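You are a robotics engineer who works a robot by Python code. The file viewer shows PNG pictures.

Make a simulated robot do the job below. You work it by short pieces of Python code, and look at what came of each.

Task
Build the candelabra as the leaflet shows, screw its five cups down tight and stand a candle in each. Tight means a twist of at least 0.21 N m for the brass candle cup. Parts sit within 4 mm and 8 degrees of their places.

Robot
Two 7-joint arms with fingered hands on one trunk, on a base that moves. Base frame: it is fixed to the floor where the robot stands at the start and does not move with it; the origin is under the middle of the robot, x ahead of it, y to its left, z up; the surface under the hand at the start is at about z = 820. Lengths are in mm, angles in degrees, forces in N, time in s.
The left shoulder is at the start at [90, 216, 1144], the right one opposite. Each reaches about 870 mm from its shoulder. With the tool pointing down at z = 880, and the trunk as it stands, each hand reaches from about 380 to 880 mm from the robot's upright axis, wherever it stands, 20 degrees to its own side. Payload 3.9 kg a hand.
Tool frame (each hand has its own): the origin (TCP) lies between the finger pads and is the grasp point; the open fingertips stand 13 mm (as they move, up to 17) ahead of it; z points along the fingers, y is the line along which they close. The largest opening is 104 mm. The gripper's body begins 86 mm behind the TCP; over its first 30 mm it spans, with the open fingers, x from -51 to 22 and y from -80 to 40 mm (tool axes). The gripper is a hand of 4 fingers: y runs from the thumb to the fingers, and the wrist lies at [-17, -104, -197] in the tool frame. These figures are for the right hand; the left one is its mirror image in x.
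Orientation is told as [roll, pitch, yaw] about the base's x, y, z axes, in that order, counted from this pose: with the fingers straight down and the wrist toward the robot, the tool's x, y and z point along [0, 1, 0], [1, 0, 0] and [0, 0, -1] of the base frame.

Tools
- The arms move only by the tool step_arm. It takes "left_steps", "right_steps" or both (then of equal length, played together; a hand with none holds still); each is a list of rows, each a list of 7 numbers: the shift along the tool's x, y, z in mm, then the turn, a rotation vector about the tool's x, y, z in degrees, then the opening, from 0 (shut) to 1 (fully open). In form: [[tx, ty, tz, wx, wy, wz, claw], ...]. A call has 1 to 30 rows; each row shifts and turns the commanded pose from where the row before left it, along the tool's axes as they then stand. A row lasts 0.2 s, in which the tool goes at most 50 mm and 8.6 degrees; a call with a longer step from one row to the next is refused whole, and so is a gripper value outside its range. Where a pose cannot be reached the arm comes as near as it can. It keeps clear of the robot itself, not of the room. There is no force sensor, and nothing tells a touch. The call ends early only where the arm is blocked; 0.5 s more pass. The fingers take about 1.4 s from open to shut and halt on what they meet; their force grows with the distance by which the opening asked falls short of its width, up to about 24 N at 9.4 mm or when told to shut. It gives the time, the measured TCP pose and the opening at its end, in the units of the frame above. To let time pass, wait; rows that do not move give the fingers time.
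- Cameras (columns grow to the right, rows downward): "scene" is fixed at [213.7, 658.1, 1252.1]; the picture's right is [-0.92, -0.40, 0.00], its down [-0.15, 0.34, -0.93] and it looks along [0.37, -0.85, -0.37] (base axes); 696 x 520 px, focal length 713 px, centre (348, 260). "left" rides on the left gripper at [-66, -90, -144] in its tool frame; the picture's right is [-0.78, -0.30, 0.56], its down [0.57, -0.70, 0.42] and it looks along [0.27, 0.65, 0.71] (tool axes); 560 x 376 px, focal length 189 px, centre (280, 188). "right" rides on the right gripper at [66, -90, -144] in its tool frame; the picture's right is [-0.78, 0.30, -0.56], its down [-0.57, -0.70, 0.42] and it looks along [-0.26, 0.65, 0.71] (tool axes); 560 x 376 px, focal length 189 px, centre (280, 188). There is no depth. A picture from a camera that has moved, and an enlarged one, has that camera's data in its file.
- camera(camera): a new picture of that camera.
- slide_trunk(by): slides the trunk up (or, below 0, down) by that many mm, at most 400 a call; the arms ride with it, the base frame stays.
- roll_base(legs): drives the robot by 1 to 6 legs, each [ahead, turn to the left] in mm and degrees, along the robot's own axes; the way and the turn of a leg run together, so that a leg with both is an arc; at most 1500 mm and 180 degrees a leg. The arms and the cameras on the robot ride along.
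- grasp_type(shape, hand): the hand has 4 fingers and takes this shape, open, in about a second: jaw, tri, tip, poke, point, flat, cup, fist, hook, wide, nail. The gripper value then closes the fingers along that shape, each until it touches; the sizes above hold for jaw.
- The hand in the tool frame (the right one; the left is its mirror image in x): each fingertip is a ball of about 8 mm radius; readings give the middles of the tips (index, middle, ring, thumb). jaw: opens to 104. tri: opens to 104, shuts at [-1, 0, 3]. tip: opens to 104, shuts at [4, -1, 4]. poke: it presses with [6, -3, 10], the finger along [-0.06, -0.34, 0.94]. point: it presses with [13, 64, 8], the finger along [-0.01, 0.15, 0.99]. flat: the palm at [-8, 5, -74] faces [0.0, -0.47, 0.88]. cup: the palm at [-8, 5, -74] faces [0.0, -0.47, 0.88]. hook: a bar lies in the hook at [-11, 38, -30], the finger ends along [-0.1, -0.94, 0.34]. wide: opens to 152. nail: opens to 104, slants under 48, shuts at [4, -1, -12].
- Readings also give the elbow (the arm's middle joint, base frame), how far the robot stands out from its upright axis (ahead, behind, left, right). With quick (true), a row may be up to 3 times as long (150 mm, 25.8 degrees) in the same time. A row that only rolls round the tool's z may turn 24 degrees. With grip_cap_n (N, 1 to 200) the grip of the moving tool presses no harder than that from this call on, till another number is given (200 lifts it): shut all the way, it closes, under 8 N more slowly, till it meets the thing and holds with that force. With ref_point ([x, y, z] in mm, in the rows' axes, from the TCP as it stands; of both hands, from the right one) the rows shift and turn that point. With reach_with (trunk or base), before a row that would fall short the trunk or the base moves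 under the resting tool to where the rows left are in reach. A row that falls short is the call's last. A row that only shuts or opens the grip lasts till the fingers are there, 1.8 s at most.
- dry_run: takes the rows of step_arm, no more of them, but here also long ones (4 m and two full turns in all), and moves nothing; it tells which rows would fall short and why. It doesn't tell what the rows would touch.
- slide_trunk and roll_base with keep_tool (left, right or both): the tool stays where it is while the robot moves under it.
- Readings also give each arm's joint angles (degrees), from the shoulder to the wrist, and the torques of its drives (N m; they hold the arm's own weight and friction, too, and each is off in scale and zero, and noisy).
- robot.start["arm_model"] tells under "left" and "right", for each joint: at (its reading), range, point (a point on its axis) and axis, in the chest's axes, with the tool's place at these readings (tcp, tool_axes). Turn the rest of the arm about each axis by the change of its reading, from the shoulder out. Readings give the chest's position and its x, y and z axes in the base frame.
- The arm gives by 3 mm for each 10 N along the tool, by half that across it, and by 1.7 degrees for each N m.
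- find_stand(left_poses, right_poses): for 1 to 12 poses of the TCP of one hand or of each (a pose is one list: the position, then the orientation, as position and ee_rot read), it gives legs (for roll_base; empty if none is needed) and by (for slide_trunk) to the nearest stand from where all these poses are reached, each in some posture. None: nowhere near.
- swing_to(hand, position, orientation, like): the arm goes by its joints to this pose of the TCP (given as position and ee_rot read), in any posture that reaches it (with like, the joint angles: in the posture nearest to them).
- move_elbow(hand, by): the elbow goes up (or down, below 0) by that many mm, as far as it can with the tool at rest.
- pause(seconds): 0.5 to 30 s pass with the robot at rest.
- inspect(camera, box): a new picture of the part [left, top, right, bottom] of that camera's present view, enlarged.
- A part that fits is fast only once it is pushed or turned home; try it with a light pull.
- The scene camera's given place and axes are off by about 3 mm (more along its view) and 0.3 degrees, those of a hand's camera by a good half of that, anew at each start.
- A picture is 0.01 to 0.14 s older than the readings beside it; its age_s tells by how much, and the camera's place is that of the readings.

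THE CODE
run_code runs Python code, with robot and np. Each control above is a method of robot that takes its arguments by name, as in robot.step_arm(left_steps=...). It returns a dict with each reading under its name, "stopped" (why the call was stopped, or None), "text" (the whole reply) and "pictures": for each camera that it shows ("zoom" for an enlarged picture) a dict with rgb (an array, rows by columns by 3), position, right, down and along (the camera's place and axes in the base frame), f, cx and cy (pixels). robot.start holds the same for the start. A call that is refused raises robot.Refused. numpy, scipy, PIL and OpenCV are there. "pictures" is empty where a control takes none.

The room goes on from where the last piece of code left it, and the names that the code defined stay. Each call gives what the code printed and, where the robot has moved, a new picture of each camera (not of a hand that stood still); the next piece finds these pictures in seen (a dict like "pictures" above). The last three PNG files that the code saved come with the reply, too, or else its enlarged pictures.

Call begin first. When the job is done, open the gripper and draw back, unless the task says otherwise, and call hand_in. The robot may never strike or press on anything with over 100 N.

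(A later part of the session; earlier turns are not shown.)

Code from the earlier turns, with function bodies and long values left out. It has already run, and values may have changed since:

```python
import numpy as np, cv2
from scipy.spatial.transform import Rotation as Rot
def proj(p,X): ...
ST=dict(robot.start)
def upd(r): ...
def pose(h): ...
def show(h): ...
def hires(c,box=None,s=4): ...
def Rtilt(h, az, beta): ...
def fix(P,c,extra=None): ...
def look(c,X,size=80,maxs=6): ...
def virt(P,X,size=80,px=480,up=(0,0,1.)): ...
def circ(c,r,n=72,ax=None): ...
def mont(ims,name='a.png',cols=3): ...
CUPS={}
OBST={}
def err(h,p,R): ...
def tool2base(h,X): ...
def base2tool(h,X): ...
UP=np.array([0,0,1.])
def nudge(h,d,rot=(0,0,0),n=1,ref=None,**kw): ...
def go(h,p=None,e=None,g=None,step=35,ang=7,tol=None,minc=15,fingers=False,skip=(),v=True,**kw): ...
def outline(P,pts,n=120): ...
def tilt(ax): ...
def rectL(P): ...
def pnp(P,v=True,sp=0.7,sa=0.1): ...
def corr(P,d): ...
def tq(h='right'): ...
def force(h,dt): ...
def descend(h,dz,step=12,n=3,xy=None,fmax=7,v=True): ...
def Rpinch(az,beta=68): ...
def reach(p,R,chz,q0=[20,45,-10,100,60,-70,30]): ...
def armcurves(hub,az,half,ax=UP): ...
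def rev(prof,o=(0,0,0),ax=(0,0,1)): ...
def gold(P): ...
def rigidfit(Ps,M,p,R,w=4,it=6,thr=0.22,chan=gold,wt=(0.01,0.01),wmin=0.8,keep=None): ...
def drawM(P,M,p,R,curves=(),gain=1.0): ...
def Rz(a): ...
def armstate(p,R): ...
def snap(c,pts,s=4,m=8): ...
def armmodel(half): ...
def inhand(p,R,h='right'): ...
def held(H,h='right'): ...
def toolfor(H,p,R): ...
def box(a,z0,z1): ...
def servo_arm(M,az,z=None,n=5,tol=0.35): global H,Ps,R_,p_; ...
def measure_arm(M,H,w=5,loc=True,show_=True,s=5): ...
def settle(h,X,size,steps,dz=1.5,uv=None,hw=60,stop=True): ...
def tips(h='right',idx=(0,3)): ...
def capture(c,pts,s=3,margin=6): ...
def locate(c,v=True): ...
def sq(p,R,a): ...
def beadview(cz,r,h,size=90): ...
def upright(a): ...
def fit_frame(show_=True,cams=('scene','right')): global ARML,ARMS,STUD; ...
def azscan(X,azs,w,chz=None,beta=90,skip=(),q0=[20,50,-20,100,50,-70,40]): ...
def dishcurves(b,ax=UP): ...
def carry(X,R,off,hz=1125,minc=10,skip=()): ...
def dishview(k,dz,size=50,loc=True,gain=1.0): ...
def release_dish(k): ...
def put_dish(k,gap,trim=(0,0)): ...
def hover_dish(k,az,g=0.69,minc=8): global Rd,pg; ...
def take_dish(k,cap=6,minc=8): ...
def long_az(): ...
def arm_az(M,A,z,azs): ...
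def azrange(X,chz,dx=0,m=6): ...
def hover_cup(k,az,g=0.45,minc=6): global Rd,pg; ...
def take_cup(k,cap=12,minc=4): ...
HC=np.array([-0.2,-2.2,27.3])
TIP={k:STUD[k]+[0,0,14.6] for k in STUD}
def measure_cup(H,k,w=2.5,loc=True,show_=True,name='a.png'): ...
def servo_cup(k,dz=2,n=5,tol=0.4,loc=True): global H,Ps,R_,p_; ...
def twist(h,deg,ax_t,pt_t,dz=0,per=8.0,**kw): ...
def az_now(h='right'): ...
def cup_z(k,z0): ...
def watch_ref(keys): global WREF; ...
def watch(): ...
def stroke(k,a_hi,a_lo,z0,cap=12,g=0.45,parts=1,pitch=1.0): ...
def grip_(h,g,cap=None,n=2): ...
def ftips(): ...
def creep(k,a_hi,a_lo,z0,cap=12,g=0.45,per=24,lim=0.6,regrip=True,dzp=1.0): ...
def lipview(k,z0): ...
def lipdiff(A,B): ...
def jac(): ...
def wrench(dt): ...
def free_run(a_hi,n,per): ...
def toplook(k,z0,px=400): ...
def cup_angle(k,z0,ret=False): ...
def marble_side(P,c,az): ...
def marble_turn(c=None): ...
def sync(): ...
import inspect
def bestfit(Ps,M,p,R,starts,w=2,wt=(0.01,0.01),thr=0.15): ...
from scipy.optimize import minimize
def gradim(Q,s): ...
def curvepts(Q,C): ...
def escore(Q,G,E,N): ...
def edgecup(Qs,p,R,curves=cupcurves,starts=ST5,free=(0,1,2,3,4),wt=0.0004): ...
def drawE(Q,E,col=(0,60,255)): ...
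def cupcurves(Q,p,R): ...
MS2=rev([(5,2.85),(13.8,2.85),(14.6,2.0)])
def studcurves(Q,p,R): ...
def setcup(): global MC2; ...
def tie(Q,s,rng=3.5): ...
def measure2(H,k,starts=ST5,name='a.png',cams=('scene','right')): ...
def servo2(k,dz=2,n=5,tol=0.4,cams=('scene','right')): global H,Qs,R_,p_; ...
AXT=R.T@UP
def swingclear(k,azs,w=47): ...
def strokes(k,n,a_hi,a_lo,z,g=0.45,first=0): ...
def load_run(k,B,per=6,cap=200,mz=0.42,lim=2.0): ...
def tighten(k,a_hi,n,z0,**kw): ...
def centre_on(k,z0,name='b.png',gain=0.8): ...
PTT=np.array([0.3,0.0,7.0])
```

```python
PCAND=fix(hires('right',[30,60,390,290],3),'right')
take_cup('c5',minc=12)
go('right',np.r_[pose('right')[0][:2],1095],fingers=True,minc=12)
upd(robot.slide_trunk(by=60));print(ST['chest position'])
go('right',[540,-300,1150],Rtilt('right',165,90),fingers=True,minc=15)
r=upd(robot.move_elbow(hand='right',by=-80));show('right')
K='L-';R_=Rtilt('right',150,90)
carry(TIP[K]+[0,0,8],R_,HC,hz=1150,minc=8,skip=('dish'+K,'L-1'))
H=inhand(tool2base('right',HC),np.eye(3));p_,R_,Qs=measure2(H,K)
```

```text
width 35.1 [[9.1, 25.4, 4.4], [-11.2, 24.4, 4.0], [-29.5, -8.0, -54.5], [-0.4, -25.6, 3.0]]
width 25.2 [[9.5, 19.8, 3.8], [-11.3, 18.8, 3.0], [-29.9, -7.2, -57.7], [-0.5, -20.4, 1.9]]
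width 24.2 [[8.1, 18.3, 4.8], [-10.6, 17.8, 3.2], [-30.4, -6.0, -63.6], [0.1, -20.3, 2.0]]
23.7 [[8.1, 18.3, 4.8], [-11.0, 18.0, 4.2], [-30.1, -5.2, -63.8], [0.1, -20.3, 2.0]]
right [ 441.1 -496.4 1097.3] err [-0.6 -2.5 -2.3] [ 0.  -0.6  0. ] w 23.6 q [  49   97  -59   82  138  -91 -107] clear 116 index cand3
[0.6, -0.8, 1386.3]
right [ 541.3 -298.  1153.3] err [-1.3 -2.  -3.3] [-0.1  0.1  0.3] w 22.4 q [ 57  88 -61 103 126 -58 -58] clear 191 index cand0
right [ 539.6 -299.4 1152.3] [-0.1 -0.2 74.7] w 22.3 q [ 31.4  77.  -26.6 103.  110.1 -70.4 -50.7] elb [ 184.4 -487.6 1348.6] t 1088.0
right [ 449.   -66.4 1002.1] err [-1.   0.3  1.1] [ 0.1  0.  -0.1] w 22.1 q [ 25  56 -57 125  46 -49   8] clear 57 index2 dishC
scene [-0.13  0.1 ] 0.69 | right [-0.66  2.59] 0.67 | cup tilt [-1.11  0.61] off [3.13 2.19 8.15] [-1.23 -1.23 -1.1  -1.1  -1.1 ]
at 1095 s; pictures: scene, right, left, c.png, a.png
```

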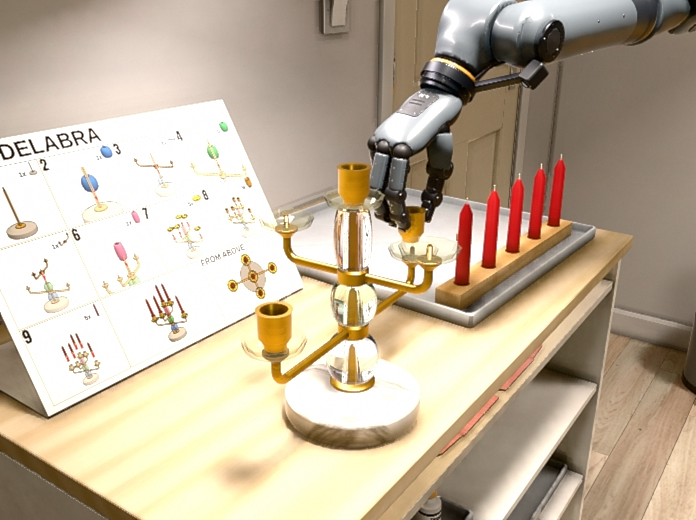

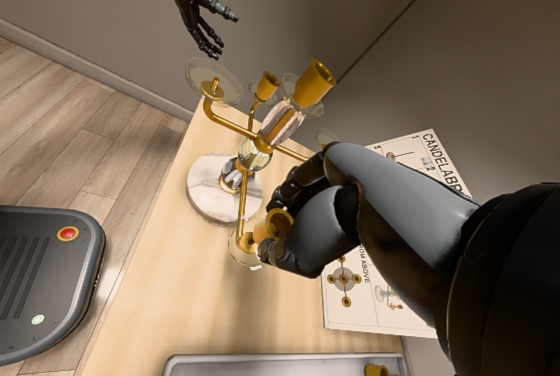

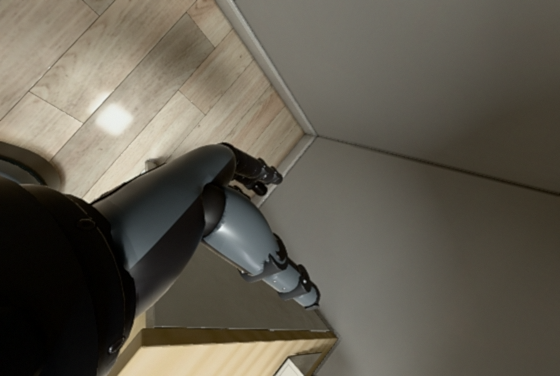

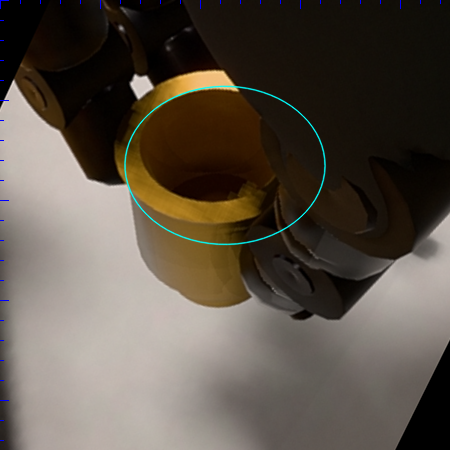

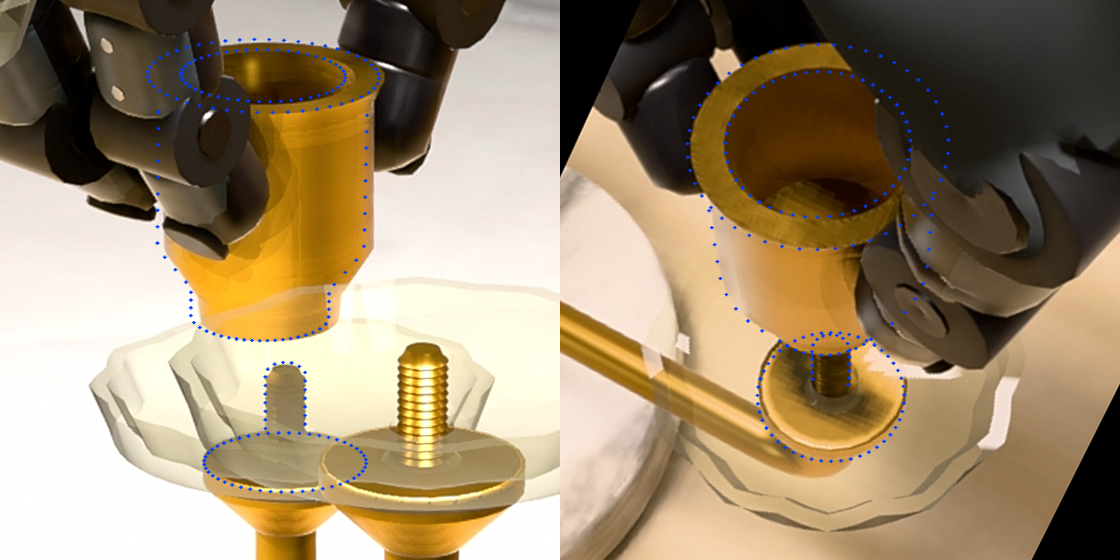

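```python
open('lib11.py','a').write('''
def studcurves(Q,p,R):
    E,N=curvepts(Q,circ(p,11.6,48));E2,N2=outline(Q,MS2+p,24);ok=N2[:,1]<0.4
    E3,N3=curvepts(Q,circ(p-[0,0,2.4],11.75,48));o3=N3[:,1]>0.5
    return np.vstack([E,E2[ok],E3[o3]]),np.vstack([N,N2[ok],N3[o3]])
''')
exec(open('lib11.py').read())
p_,R_,Qs=measure2(H,K)
```

```text
scene [-0.18  0.14] 0.7 | right [-0.66  0.69] 0.68 | cup tilt [-0.68  0.78] off [1.66 1.48 7.92] [-1.38 -1.38 -1.38 -1.03 -0.98]
at 1095 s; pictures: a.png
```

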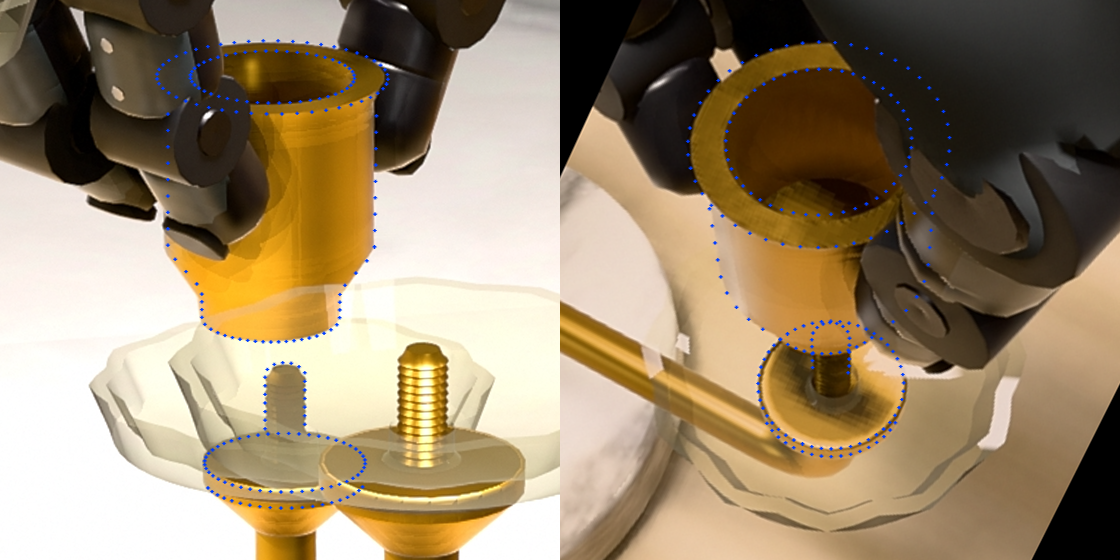

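```python
print(servo2(K,tol=0.45));show('right')
```

```text
scene [-0.23 -0.15] 0.7 | right [ 0.56 -2.76] 0.59 | cup tilt [-0.73 -0.82] off [0.19 0.98 3.13] [-1.31 -1.31 -1.17]
scene [-0.15 -0.15] 0.68 | right [ 0.72 -3.67] 0.59 | cup tilt [-1.63  3.67] off [ 0.26 -0.98  1.51] [-1.19 -1.12 -1.12]
scene [-0.33 -0.18] 0.69 | right [ 0.16 -1.49] 0.6 | cup tilt [ 0.46 -1.14] off [-0.05  0.27  2.36] [-1.23 -1.23 -1.23]
scene [-0.13 -0.17] 0.69 | right [ 0.39 -1.83] 0.63 | cup tilt [ 0.22 -0.87] off [0.   1.08 1.96] [-1.23 -1.23 -1.15]
scene [-0.16 -0.16] 0.69 | right [ 0.29 -1.63] 0.61 | cup tilt [-0.71  1.69] off [0.38 0.07 1.72] [-1.16 -1.14 -1.1 ]
False
right [448.8 -67.  997.9] [ 2.6  0.1 60.2] w 22.1 q [ 25.8  56.6 -56.5 123.4  49.9 -48.2   6. ] elb [ 197.2 -443.2 1239.9] t 1097.9
at 1098 s; pictures: scene, right, a.png
```

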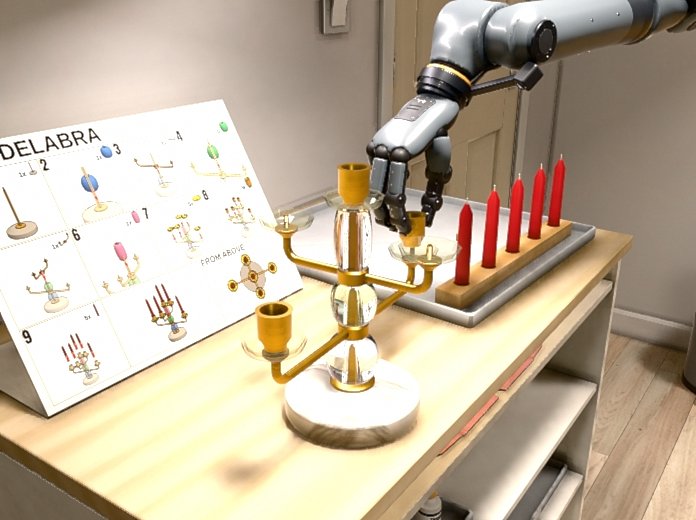

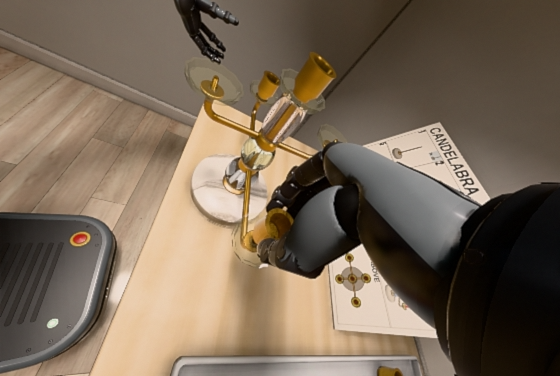

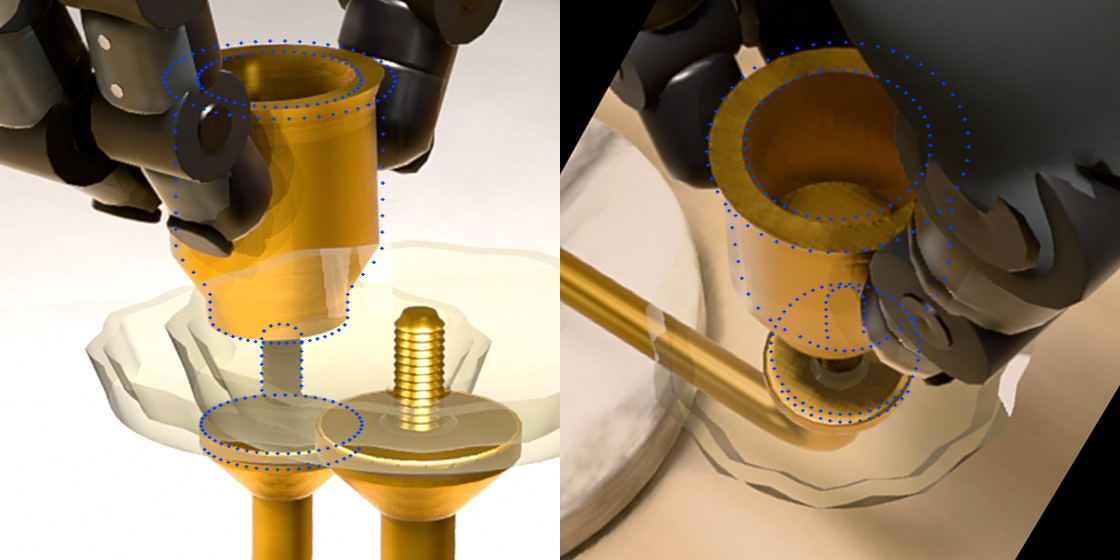

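```python
nudge('right',[0,0,6])
Rn=Rot.from_rotvec(np.radians([0.6,0.5,0])).as_matrix()@Rtilt('right',150,90)
d,a=err('right',pose('right')[0],Rn);nudge('right',[0,0,0],a,ref=tool2base('right',HC))
H=inhand(tool2base('right',HC),np.eye(3));p_,R_,Qs=measure2(H,K);show('right')
```

```text
scene [-0.18 -0.14] 0.71 | right [ 0.7  -1.07] 0.64 | cup tilt [-1.14  0.33] off [ 0.62 -0.45  8.18] [-1.26 -1.26 -1.25 -1.25 -1.02]
right [ 447.8  -68.4 1005.9] [ 1.1  0.  60.3] w 22.2 q [ 25.5  57.1 -56.2 124.8  47.8 -48.7   7. ] elb [ 195.6 -442.8 1239.2] t 1098.9
at 1099 s; pictures: scene, right, a.png
```

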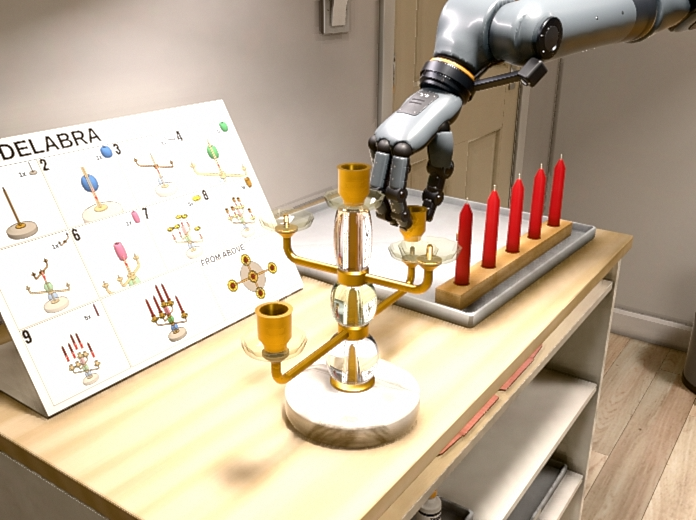

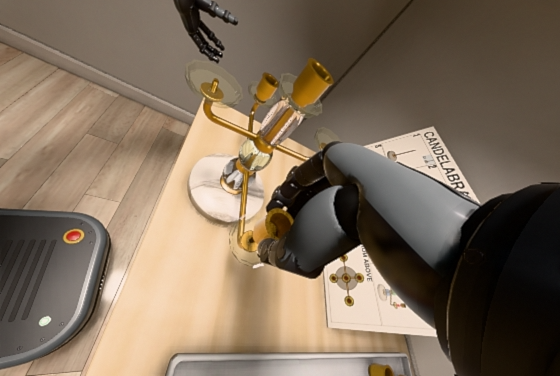

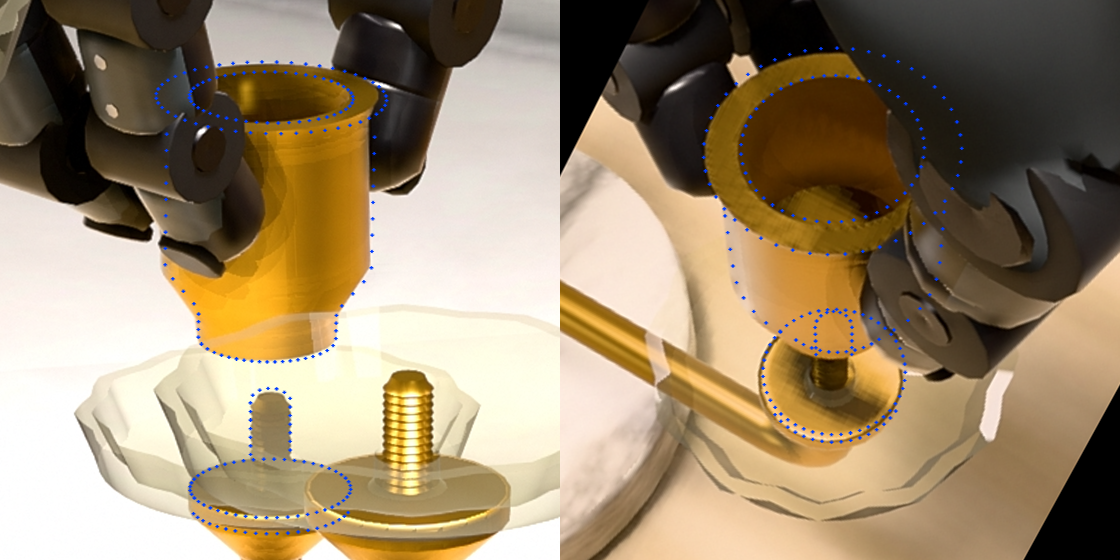

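```python
open('lib11.py','a').write('''
def fit2d(Q,E,N,c,rng=3.5,roll=True):
    k=7.0;G=gradim(Q,0.3*k)
    def T(d):
        a=np.radians(d[2]);M=np.array([[np.cos(a),-np.sin(a)],[np.sin(a),np.cos(a)]]);return (E-c)@M.T+c+d[:2],N@M.T
    g=np.arange(-rng,rng+.01,0.35)*k;sc=np.array([[escore(Q,G,E+[a,b],N).mean() for a in g] for b in g]);j,i=np.unravel_index(sc.argmax(),sc.shape)
    x0=np.array([g[i],g[j],0]);so=minimize(lambda d:-escore(Q,G,*T(d)).mean()+(0.0008 if roll else 1)*d[2]**2,x0,method='Nelder-Mead',options=dict(initial_simplex=np.vstack([x0,x0+np.diag([1.5,1.5,1.5])]),xatol=0.05,fatol=1e-4))
    return so.x,T(so.x)[0],round(-so.fun,2)
def measure3(H,k,name='a.png'):
    p0,R0_=held(H);X=p0+[0,0,6];A=[];b=[];tb=[];ims=[];top=p0+R0_[:,2]*36.3
    for c in ('scene','right'):
        Q=virt(look(c,X,85),X,80,560);E,N=studcurves(Q,STUD[k],None);ds,Es,qs=fit2d(Q,E,N,E.mean(0),roll=False)
        E,N=cupcurves(Q,p0,R0_);f=proj(Q,p0);dc,Ec,qc=fit2d(Q,E,N,f)
        sc=lambda P:Q['f']/((P-Q['position'])@Q['along']);r=Q['right']
        hs=ds[0]/sc(STUD[k]);hf=dc[0]/sc(p0);t=proj(Q,top)-f;ht=(dc[0]-np.radians(dc[2])*t[1])/sc(top)
        A.append(r[:2]);b.append((p0-TIP[k])@r+hf-hs);tb.append(((top-p0)@r+ht-hf)/36.3)
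        if c=='scene': vs=(dc[1]/sc(p0)-ds[1]/sc(STUD[k]),Q['down'])
        print(c,(ds[:2]/7).round(2),qs,(dc/[7,7,1]).round(2),qc,end=' | ');ims.append(drawE(Q,np.vstack([Es,Ec])))
    d=np.linalg.solve(A,b);tl=np.linalg.solve(A,tb);dz=(p0-TIP[k])[2]+(vs[0]-(d-(p0-TIP[k])[:2])@vs[1][:2])/vs[1][2]
    ax=np.r_[tl,1];ax/=np.linalg.norm(ax);R=Rot.from_rotvec(np.cross(UP,ax)).as_matrix();p=TIP[k]+np.r_[d,dz]
    print('off',p-TIP[k],'tilt',tilt(ax));mont(ims,name);return p,R
def servo3(k,dz=7,n=4,tol=0.4):
    global H,p_,R_
    for i in range(n):
        H=inhand(p_,R_);d=TIP[k]+[0,0,dz]-p_;rot=upright(R_[:,2])
        if np.abs(d[:2]).max()<tol and abs(d[2])<1.5 and np.abs(rot).max()<1.2: return True
        nudge('right',d*0.85,np.where(np.abs(rot)>0.9,rot*0.6,0),ref=p_)
        p_,R_=measure3(H,k)
    return False
''')
exec(open('lib11.py').read())
p_,R_=measure3(H,K);print(servo3(K));show('right')
```

```text
scene [-0.16 -0.13] 0.72 [-1.74  2.64 -0.29] 0.74 | right [ 0.17 -0.01] 0.65 [-1.05  0.01  0.33] 0.64 | off [ 0.47 -0.22  8.3 ] tilt [ 0.35 -0.32]
scene [-0.17 -0.14] 0.71 [ 0.05 -1.18 -0.24] 0.74 | right [ 0.02 -2.19] 0.66 [-0.79 -1.85  0.65] 0.63 | off [-1.16  1.73  7.4 ] tilt [ 0.67 -0.83]
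scene [-0.21 -0.14] 0.71 [-0.31 -0.98 -0.09] 0.73 | right [-0.33 -0.26] 0.65 [ 0.09 -1.54  0.31] 0.63 | off [ 0.17 -0.27  6.33] tilt [ 0.79 -0.93]
True
right [ 447.7  -68.8 1001.8] [ 1.1 -0.1 60.3] w 22.6 q [ 25.4  57.  -56.3 124.5  47.9 -48.5   6.8] elb [ 198.3 -441.5 1241.1] t 1100.0
at 1100 s; pictures: scene, a.png
```

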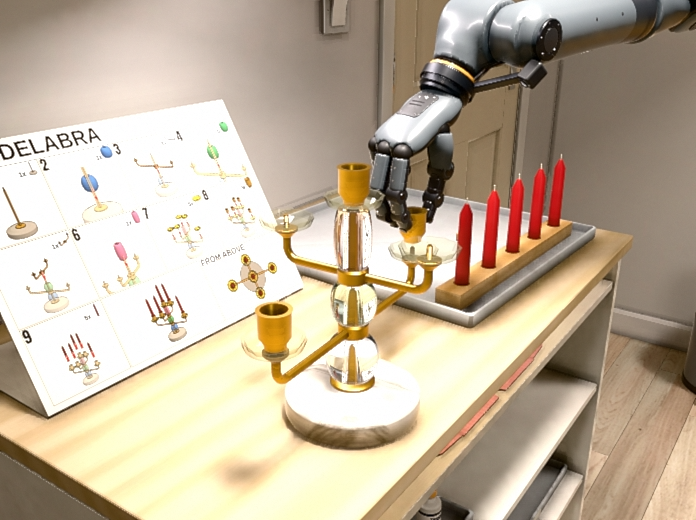

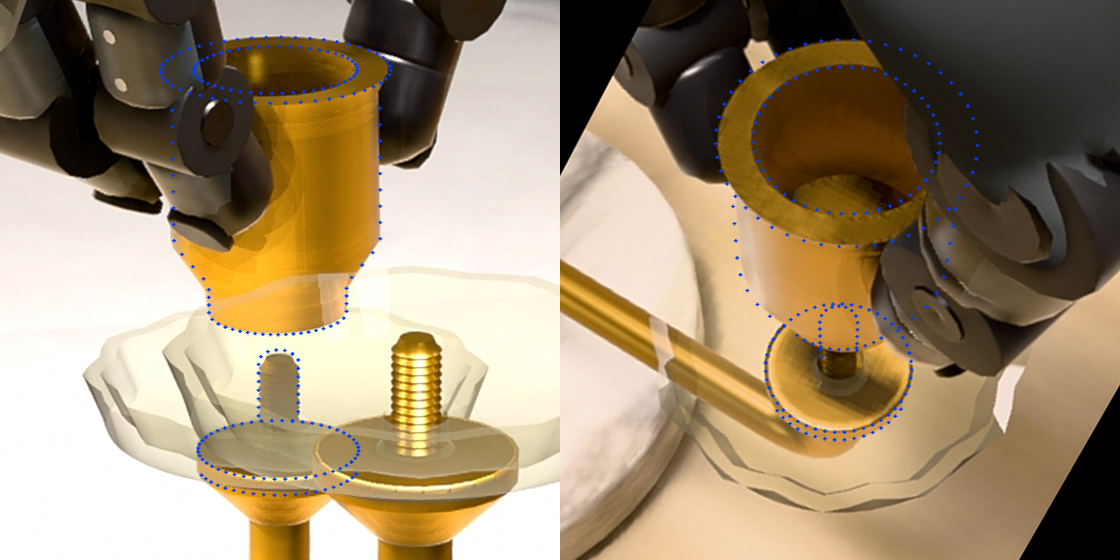

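```python
watch_ref(['S-','L+','S+'])
nudge('right',[0,0,-4.3],n=2);H=inhand(p_-[0,0,4.3],R_);p_,R_=measure3(H,K,name='b.png')
if np.abs((p_-TIP[K])[:2]).max()<0.9:
    over=settle('right',p_+[0,0,20],60,14,dz=1.0,uv=(330,160),hw=60)
    z,s,q,im=cup_z(K,TIP[K][2]-6.6);print(z,z-TIP[K][2],s,q,over,watch());mont([im],'a.png')
```

```text
scene [-0.25 -0.18] 0.71 [-0.63 -1.15  0.29] 0.73 | right [ 0.13 -1.26] 0.59 [-0.5  -0.97  0.59] 0.63 | off [0.31 0.52 3.32] tilt [ 0.65 -1.48]
cmd 1.0 sunk 1.31 side 0.96 q 0.99 [447.3, -69.9, 996.9] [-0.7  0.   0.3]
cmd 2.0 sunk 1.96 side 0.82 q 0.99 [447.5, -69.8, 996.5] [-1.5 -0.2 -0.1]
cmd 3.0 sunk 2.76 side 0.39 q 0.99 [448.4, -70.2, 996.2] [-1.4 -0.4 -0.1]
cmd 4.0 sunk 3.81 side -0.02 q 0.99 [448.1, -69.5, 995.7] [0.  1.3 0.5]
cmd 5.0 sunk 4.11 side -0.21 q 0.97 [448.2, -69.4, 995.3] [-0.8  0.1  2. ]
cmd 6.0 sunk 4.20 side -0.14 q 0.96 [446.4, -69.8, 993.4] [1.1 3.3 2.2]
962.458334234201 -5.414802638038054 -0.9520527461598777 (34, 0.16) 1.795287907182522 {'S-': (-0.04, 0.17, 1.0), 'L+': (-0.06, -0.28, 1.0), 'S+': (0.0, 0.03, 1.0)}
at 1104 s; pictures: scene, right, b.png, a.png
```

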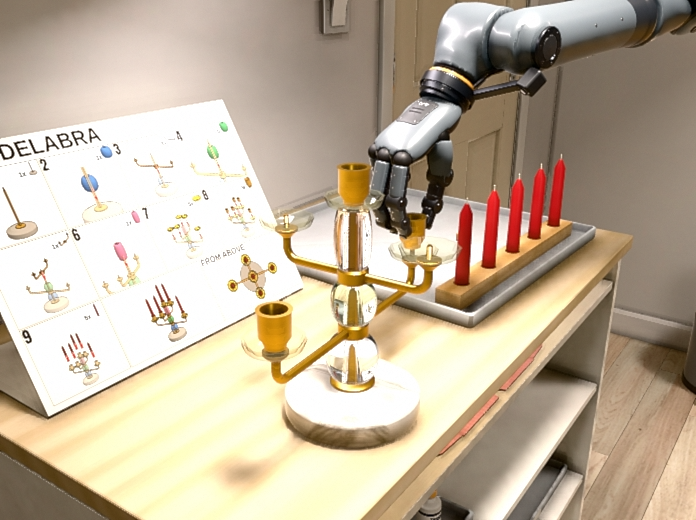

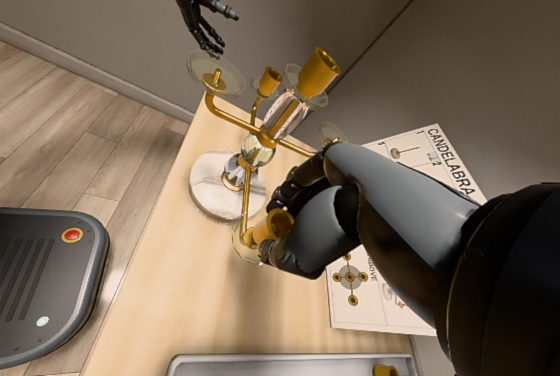

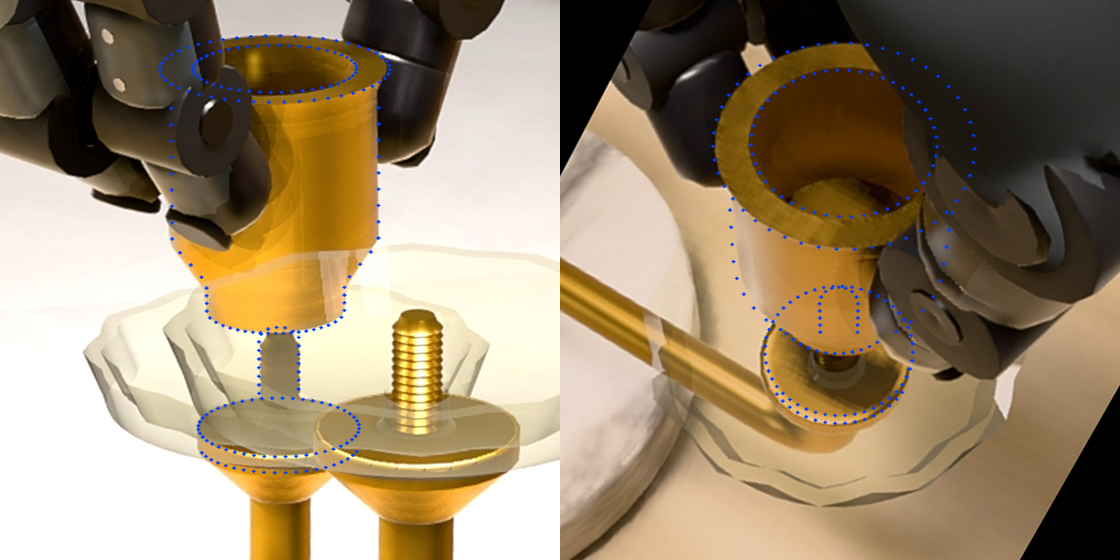

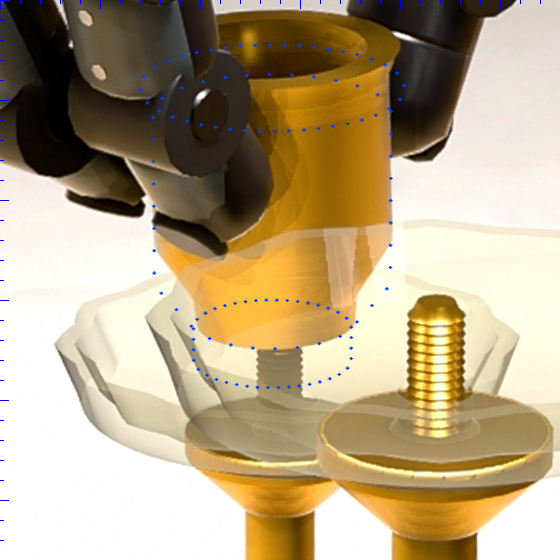

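```python
H=inhand(TIP[K]+[0.3,0,-0.8],R_);p_,R_=measure3(H,K)
```

```text
scene [-0.22  0.08] 0.66 [-0.23 -0.11 -0.35] 0.72 | right [ 0.34 -0.72] 0.57 [ 1.31 -0.02  1.05] 0.63 | off [ 0.61 -0.93 -0.95] tilt [ 1.02 -1.56]
at 1104 s; pictures: a.png
```

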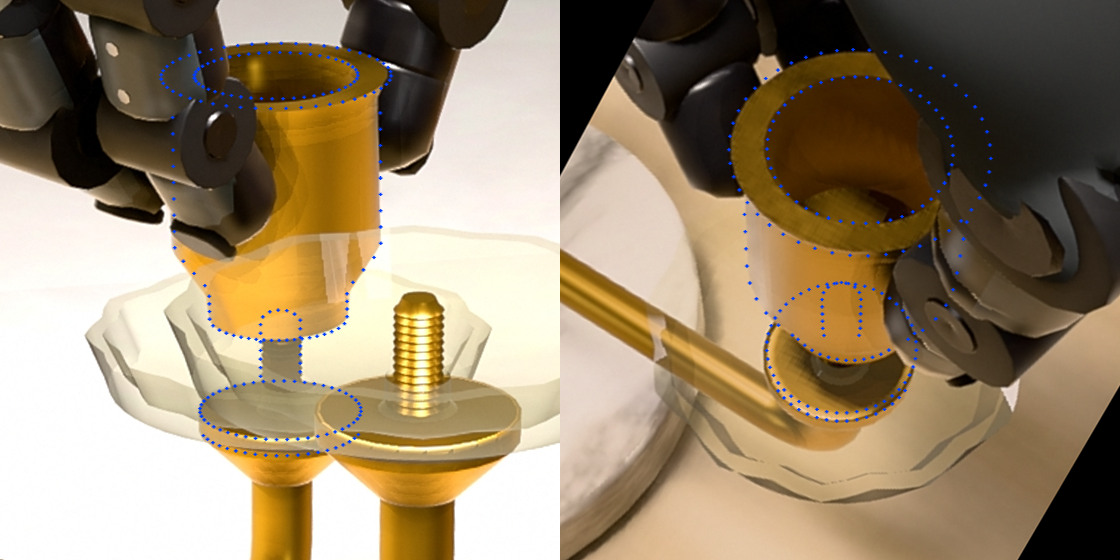

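```python
nudge('right',[-0.55,0.9,0.6],upright(R_[:,2])*0.6,ref=p_);H=inhand(TIP[K]+[0,0,-1.2],np.eye(3));p_,R_=measure3(H,K,name='b.png')
over=settle('right',p_+[0,0,20],60,9,dz=1.0,uv=(330,160),hw=60)
H=inhand(TIP[K]+[0,0,-6.5],np.eye(3));p_,R_=measure3(H,K);print(watch())
```

```text
scene [-0.08 -0.21] 0.6 [0.05 1.74 1.1 ] 0.74 | right [ 1.29 -2.61] 0.62 [ 0.99  1.2  -0.04] 0.65 | off [-0.24  0.31 -3.15] tilt [-1.03 -0.16]
cmd 1.0 sunk 0.38 side -0.52 q 0.99 [447.2, -67.4, 992.3] [2.7 0.2 0.3]
cmd 2.0 sunk 1.11 side -0.65 q 0.99 [446.5, -67.8, 991.1] [1.1 0.2 0.4]
cmd 3.0 sunk 1.75 side -0.30 q 0.99 [447.3, -68.7, 990.9] [-0.1 -0.4 -0.4]
cmd 4.0 sunk 3.69 side -0.43 q 0.99 [446.2, -67.4, 988.3] [ 2.7  3.1 -1.8]
cmd 5.0 sunk 3.60 side -0.33 q 0.99 [446.1, -67.4, 988.2] [3.2 1.2 1. ]
cmd 6.0 sunk 3.86 side -0.35 q 0.99 [446.2, -67.3, 987.8] [1.9 0.9 1.1]
scene [-0.93 -0.3 ] 0.59 [-0.2   0.12  1.15] 0.75 | right [ 0.72 -0.94] 0.66 [-1.39  0.36 -1.96] 0.65 | off [-1.35  1.81 -6.15] tilt [-1.22  0.27]
{'S-': (-0.04, 0.02, 1.0), 'L+': (0.19, 0.09, 1.0), 'S+': (0.05, -0.07, 0.99)}
at 1107 s; pictures: scene, right, b.png, a.png
```

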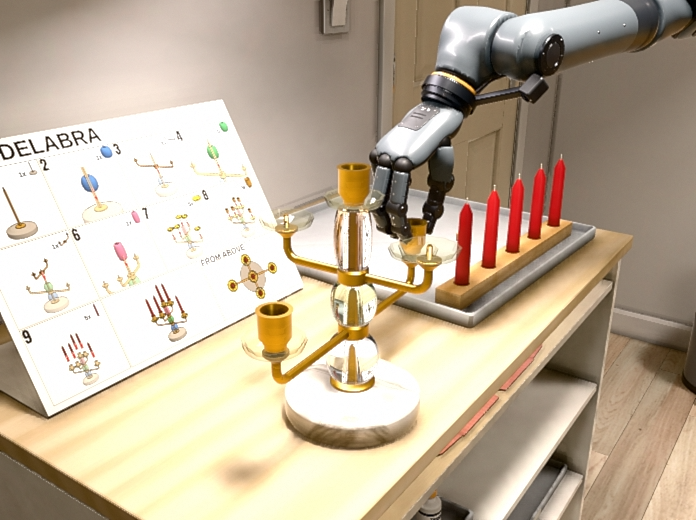

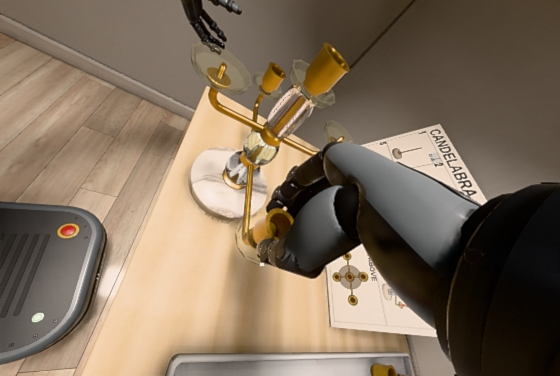

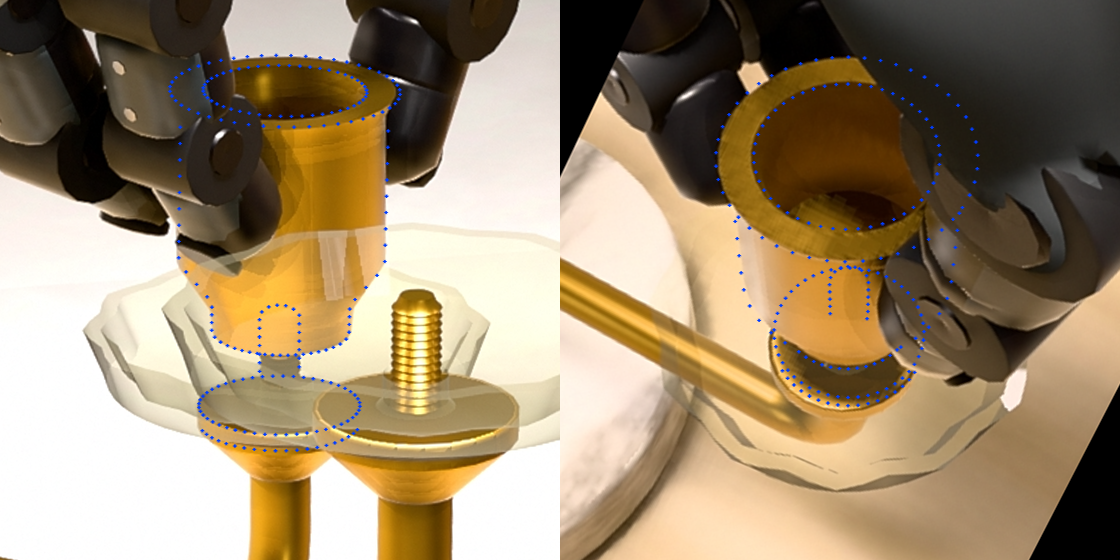

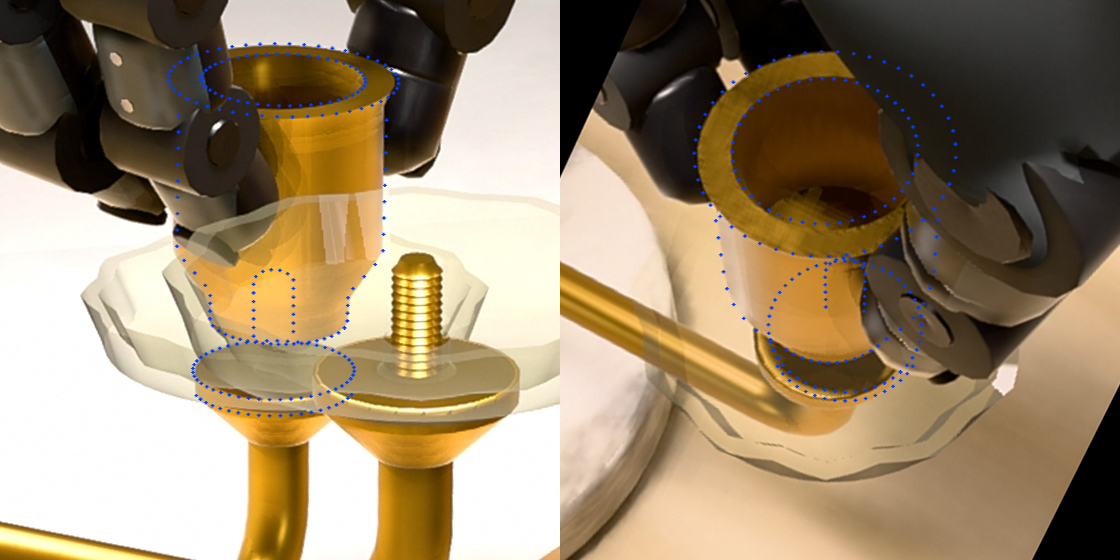

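```python
open('lib11.py','a').write('''
def cup_z(k,z0):
    X=np.r_[TIP[k][:2],z0];Q=virt(look('scene',X+[0,0,14],85),X+[0,0,14],80,560)
    E,N=cupcurves(Q,X,np.eye(3));d,Ec,q=fit2d(Q,E,N,E.mean(0),roll=False)
    return z0+d[1]/7/Q['down'][2],d[0]/7,q,drawE(Q,Ec)
''')
exec(open('lib11.py').read())
R=pose('right')[1];AXT=R.T@UP;PTT=np.array([-1.0,0.2,7.0]);print(AXT,base2tool('right',TIP[K]+[0,0,13]))
z,s,q,im=cup_z(K,960.9);print(z,s,q);ims=[im]
for i in range(2):
    twist('right',-37,AXT,PTT,-0.15,per=6);z,s,q,im=cup_z(K,960.7);print(az_now(),tool2base('right',PTT),z,s,q,watch());ims.append(im)
mont(ims,'a.png');swingclear(K,range(75,251,25))
```

```text
[-0.   -0.01 -1.  ] [-1.08 -0.21  6.93]
961.1304869931729 0.07087982486836666 0.73
113.0 [447.85 -67.35 980.5 ] 960.9532925717044 -0.42976821780195074 0.87 {'S-': (-0.06, -0.02, 1.0), 'L+': (0.22, 0.01, 1.0), 'S+': (0.03, -0.06, 0.99)}
75.89947640308522 [447.62 -67.2  980.2 ] 960.7771986754484 -0.2175283434099508 0.81 {'S-': (-0.04, -0.09, 0.99), 'L+': (0.3, -0.0, 1.0), 'S+': (-0.0, -0.02, 1.0)}
75 err 0.0 [  8  25 -54 117 -14 -90  74] 57 thumb barL
100 err 0.0 [ 10  37 -54 122  -1 -74  56] 55 index barL
125 err 0.1 [ 15  47 -54 125  18 -59  35] 52 index barL
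150 err 0.1 [ 23  55 -56 123  45 -49   6] 50 index barL
175 err 0.1 [ 30  54 -54 117  72 -54 -30] 50 middle barL
200 err 0.1 [ 36  48 -53 108  89 -68 -59] 48 palm dishC
225 err 0.0 [ 43  42 -56  98  95 -82 -81] 47 ring2 dishC
250 err 0.0 [  50   36  -60   91   97  -95 -101] 52 palm dishC
at 1111 s; pictures: scene, right, a.png
```

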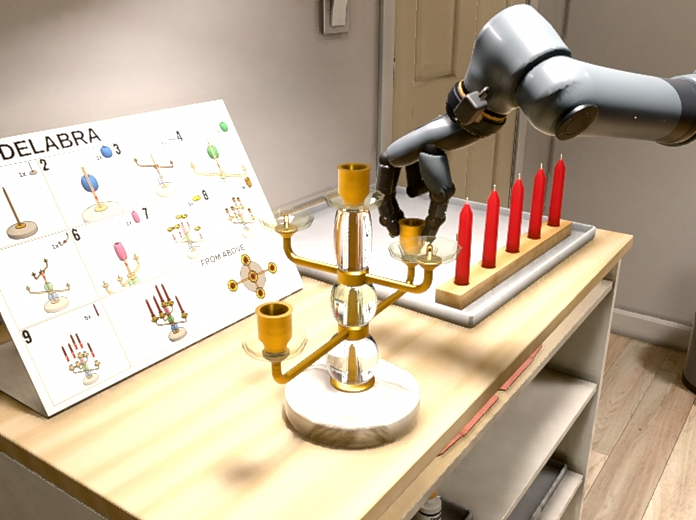

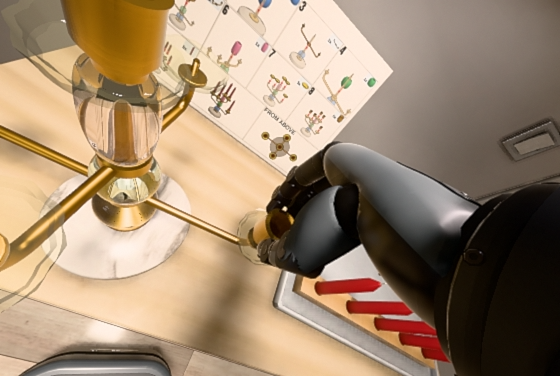

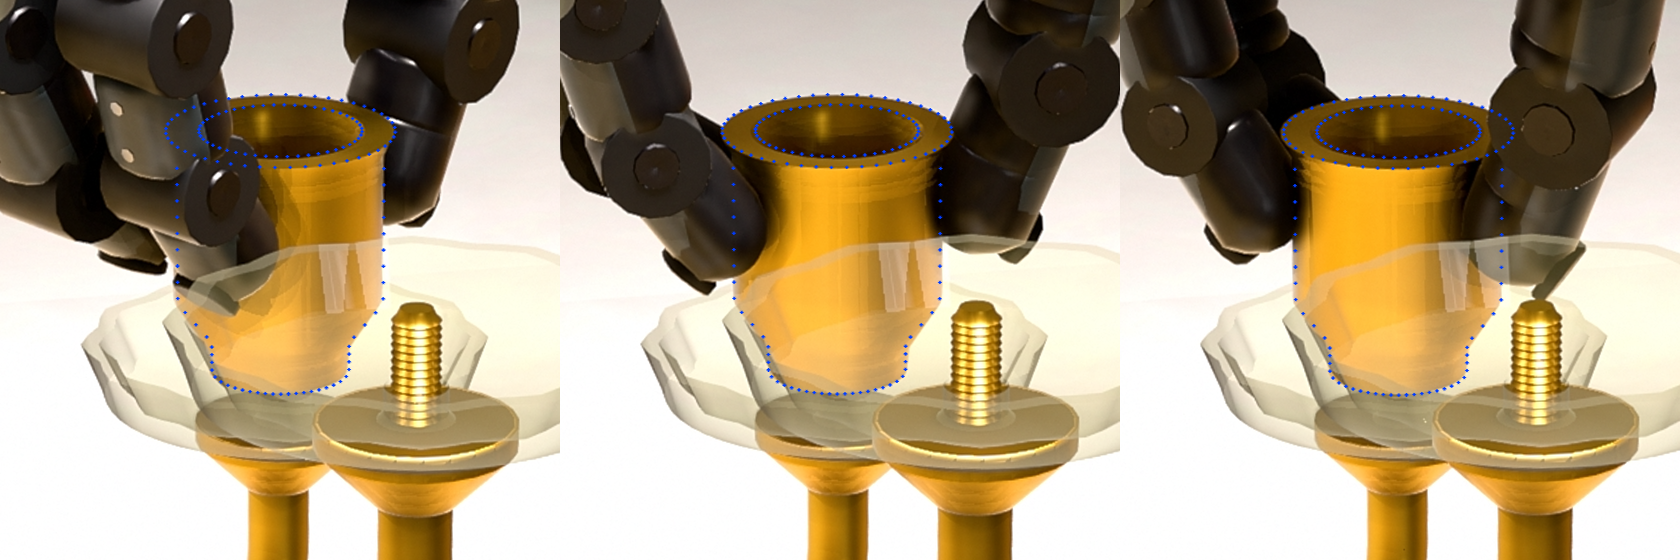

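```python
z=strokes(K,4,236,76,z,first=1.0)
```

```text
t 1124 az 76 ax [447.3 -67.9 980.9] w [22.3, 21.5] z 960.43 side -0.22 0.79 tq [-1.   -0.52  0.01] {'S-': (-0.01, -0.19, 1.0), 'L+': (0.47, 0.04, 1.0), 'S+': (-0.06, 0.02, 1.0)}
t 1137 az 76 ax [446.9 -67.9 981.1] w [23.8, 20.3] z 960.08 side -1.01 0.81 tq [-1.13  0.03  0.15] {'S-': (0.01, -0.28, 1.0), 'L+': (0.68, 0.18, 1.0), 'S+': (-0.21, 0.08, 0.99)}
t 1150 az 76 ax [449.4 -65.9 980.6] w [21.5, 21.5] z 959.79 side -1.70 0.79 tq [-1.43 -0.92 -0.02] {'S-': (0.24, -0.49, 1.0), 'L+': (1.42, 0.45, 1.0), 'S+': (-0.56, 0.22, 0.99)}
t 1163 az 76 ax [448.2 -66.4 981. ] w [21.2, 20.9] z 959.30 side -1.46 0.78 tq [-1.08 -0.71  0.03] {'S-': (0.18, -0.41, 0.99), 'L+': (1.19, 0.35, 1.0), 'S+': (-0.44, 0.18, 1.0)}
[ 17.  34. -62. 119.  -6. -90.  83.] [170.4, -358.1, 1148.5]
at 1163 s; pictures: scene, a.png
```

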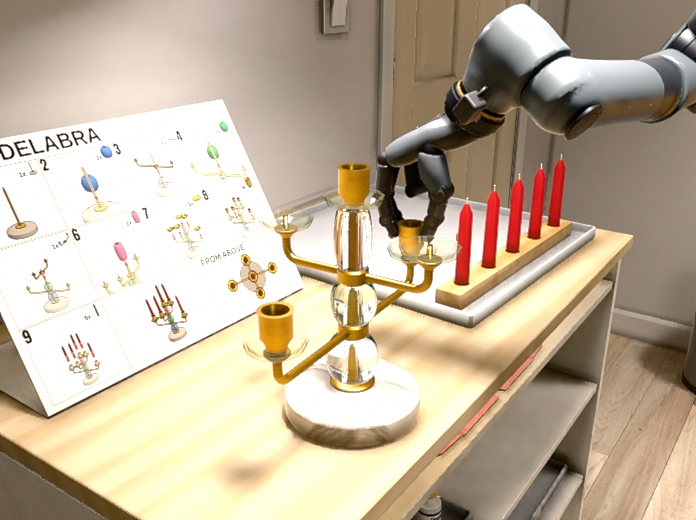

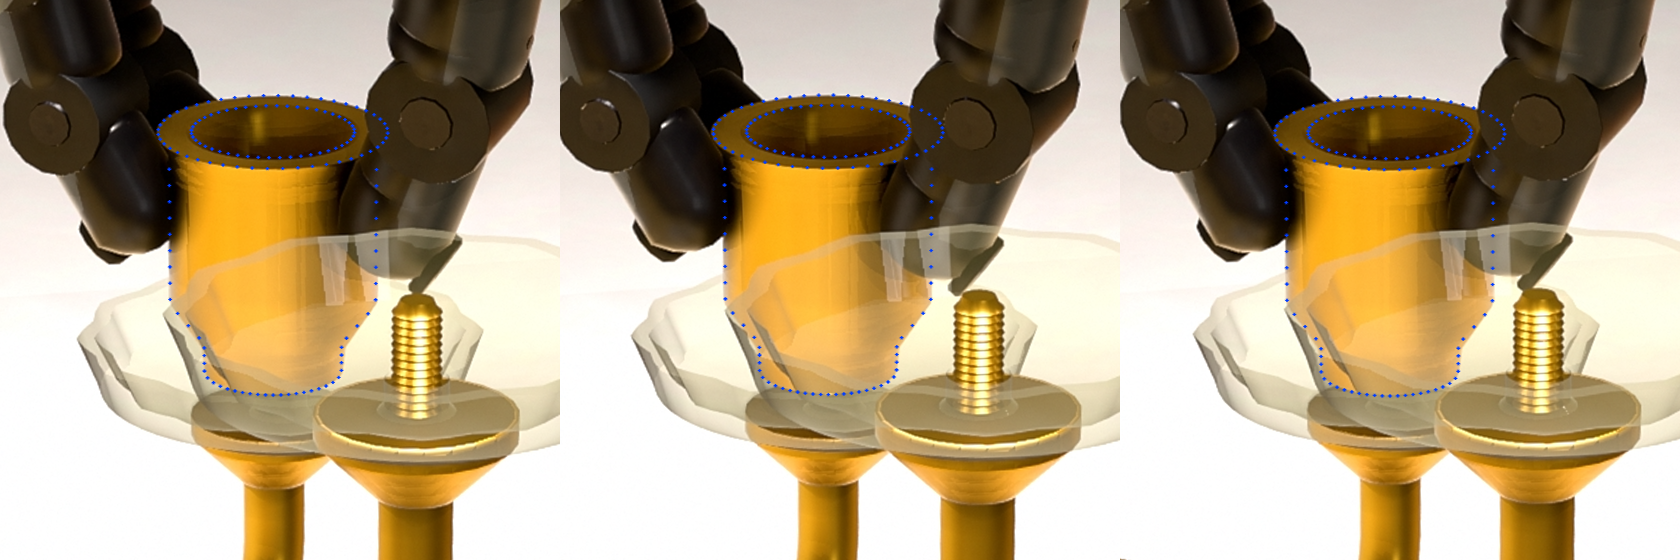

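```python
z=strokes(K,4,236,76,z,first=-1.5)
```

```text
t 1176 az 76 ax [448.6 -67.7 979.4] w [21.7, 21.7] z 958.79 side -0.93 0.78 tq [-1.15 -0.13  0.12] {'S-': (0.1, -0.34, 1.0), 'L+': (0.97, 0.3, 1.0), 'S+': (-0.39, 0.13, 0.99)}
t 1189 az 76 ax [448.9 -68.3 978.7] w [21.6, 22.2] z 958.40 side -0.90 0.78 tq [-1.29 -0.3   0.08] {'S-': (0.06, -0.3, 1.0), 'L+': (0.82, 0.28, 1.0), 'S+': (-0.3, 0.1, 0.99)}
t 1202 az 76 ax [448.9 -66.3 978.4] w [21.4, 21.1] z 958.02 side -1.43 0.78 tq [-1.23 -1.08 -0.02] {'S-': (0.18, -0.42, 0.99), 'L+': (1.2, 0.39, 1.0), 'S+': (-0.48, 0.18, 1.0)}
t 1216 az 76 ax [449.1 -66.9 978.6] w [20.2, 19.8] z 957.44 side -0.75 0.76 tq [-0.71 -0.18  0.07] {'S-': (0.01, -0.25, 0.99), 'L+': (0.67, 0.19, 1.0), 'S+': (-0.18, 0.05, 0.99)}
[ 28.  42. -72. 121.   2. -89.  95.] [219.0, -384.1, 1189.5]
at 1216 s; pictures: scene, a.png
```

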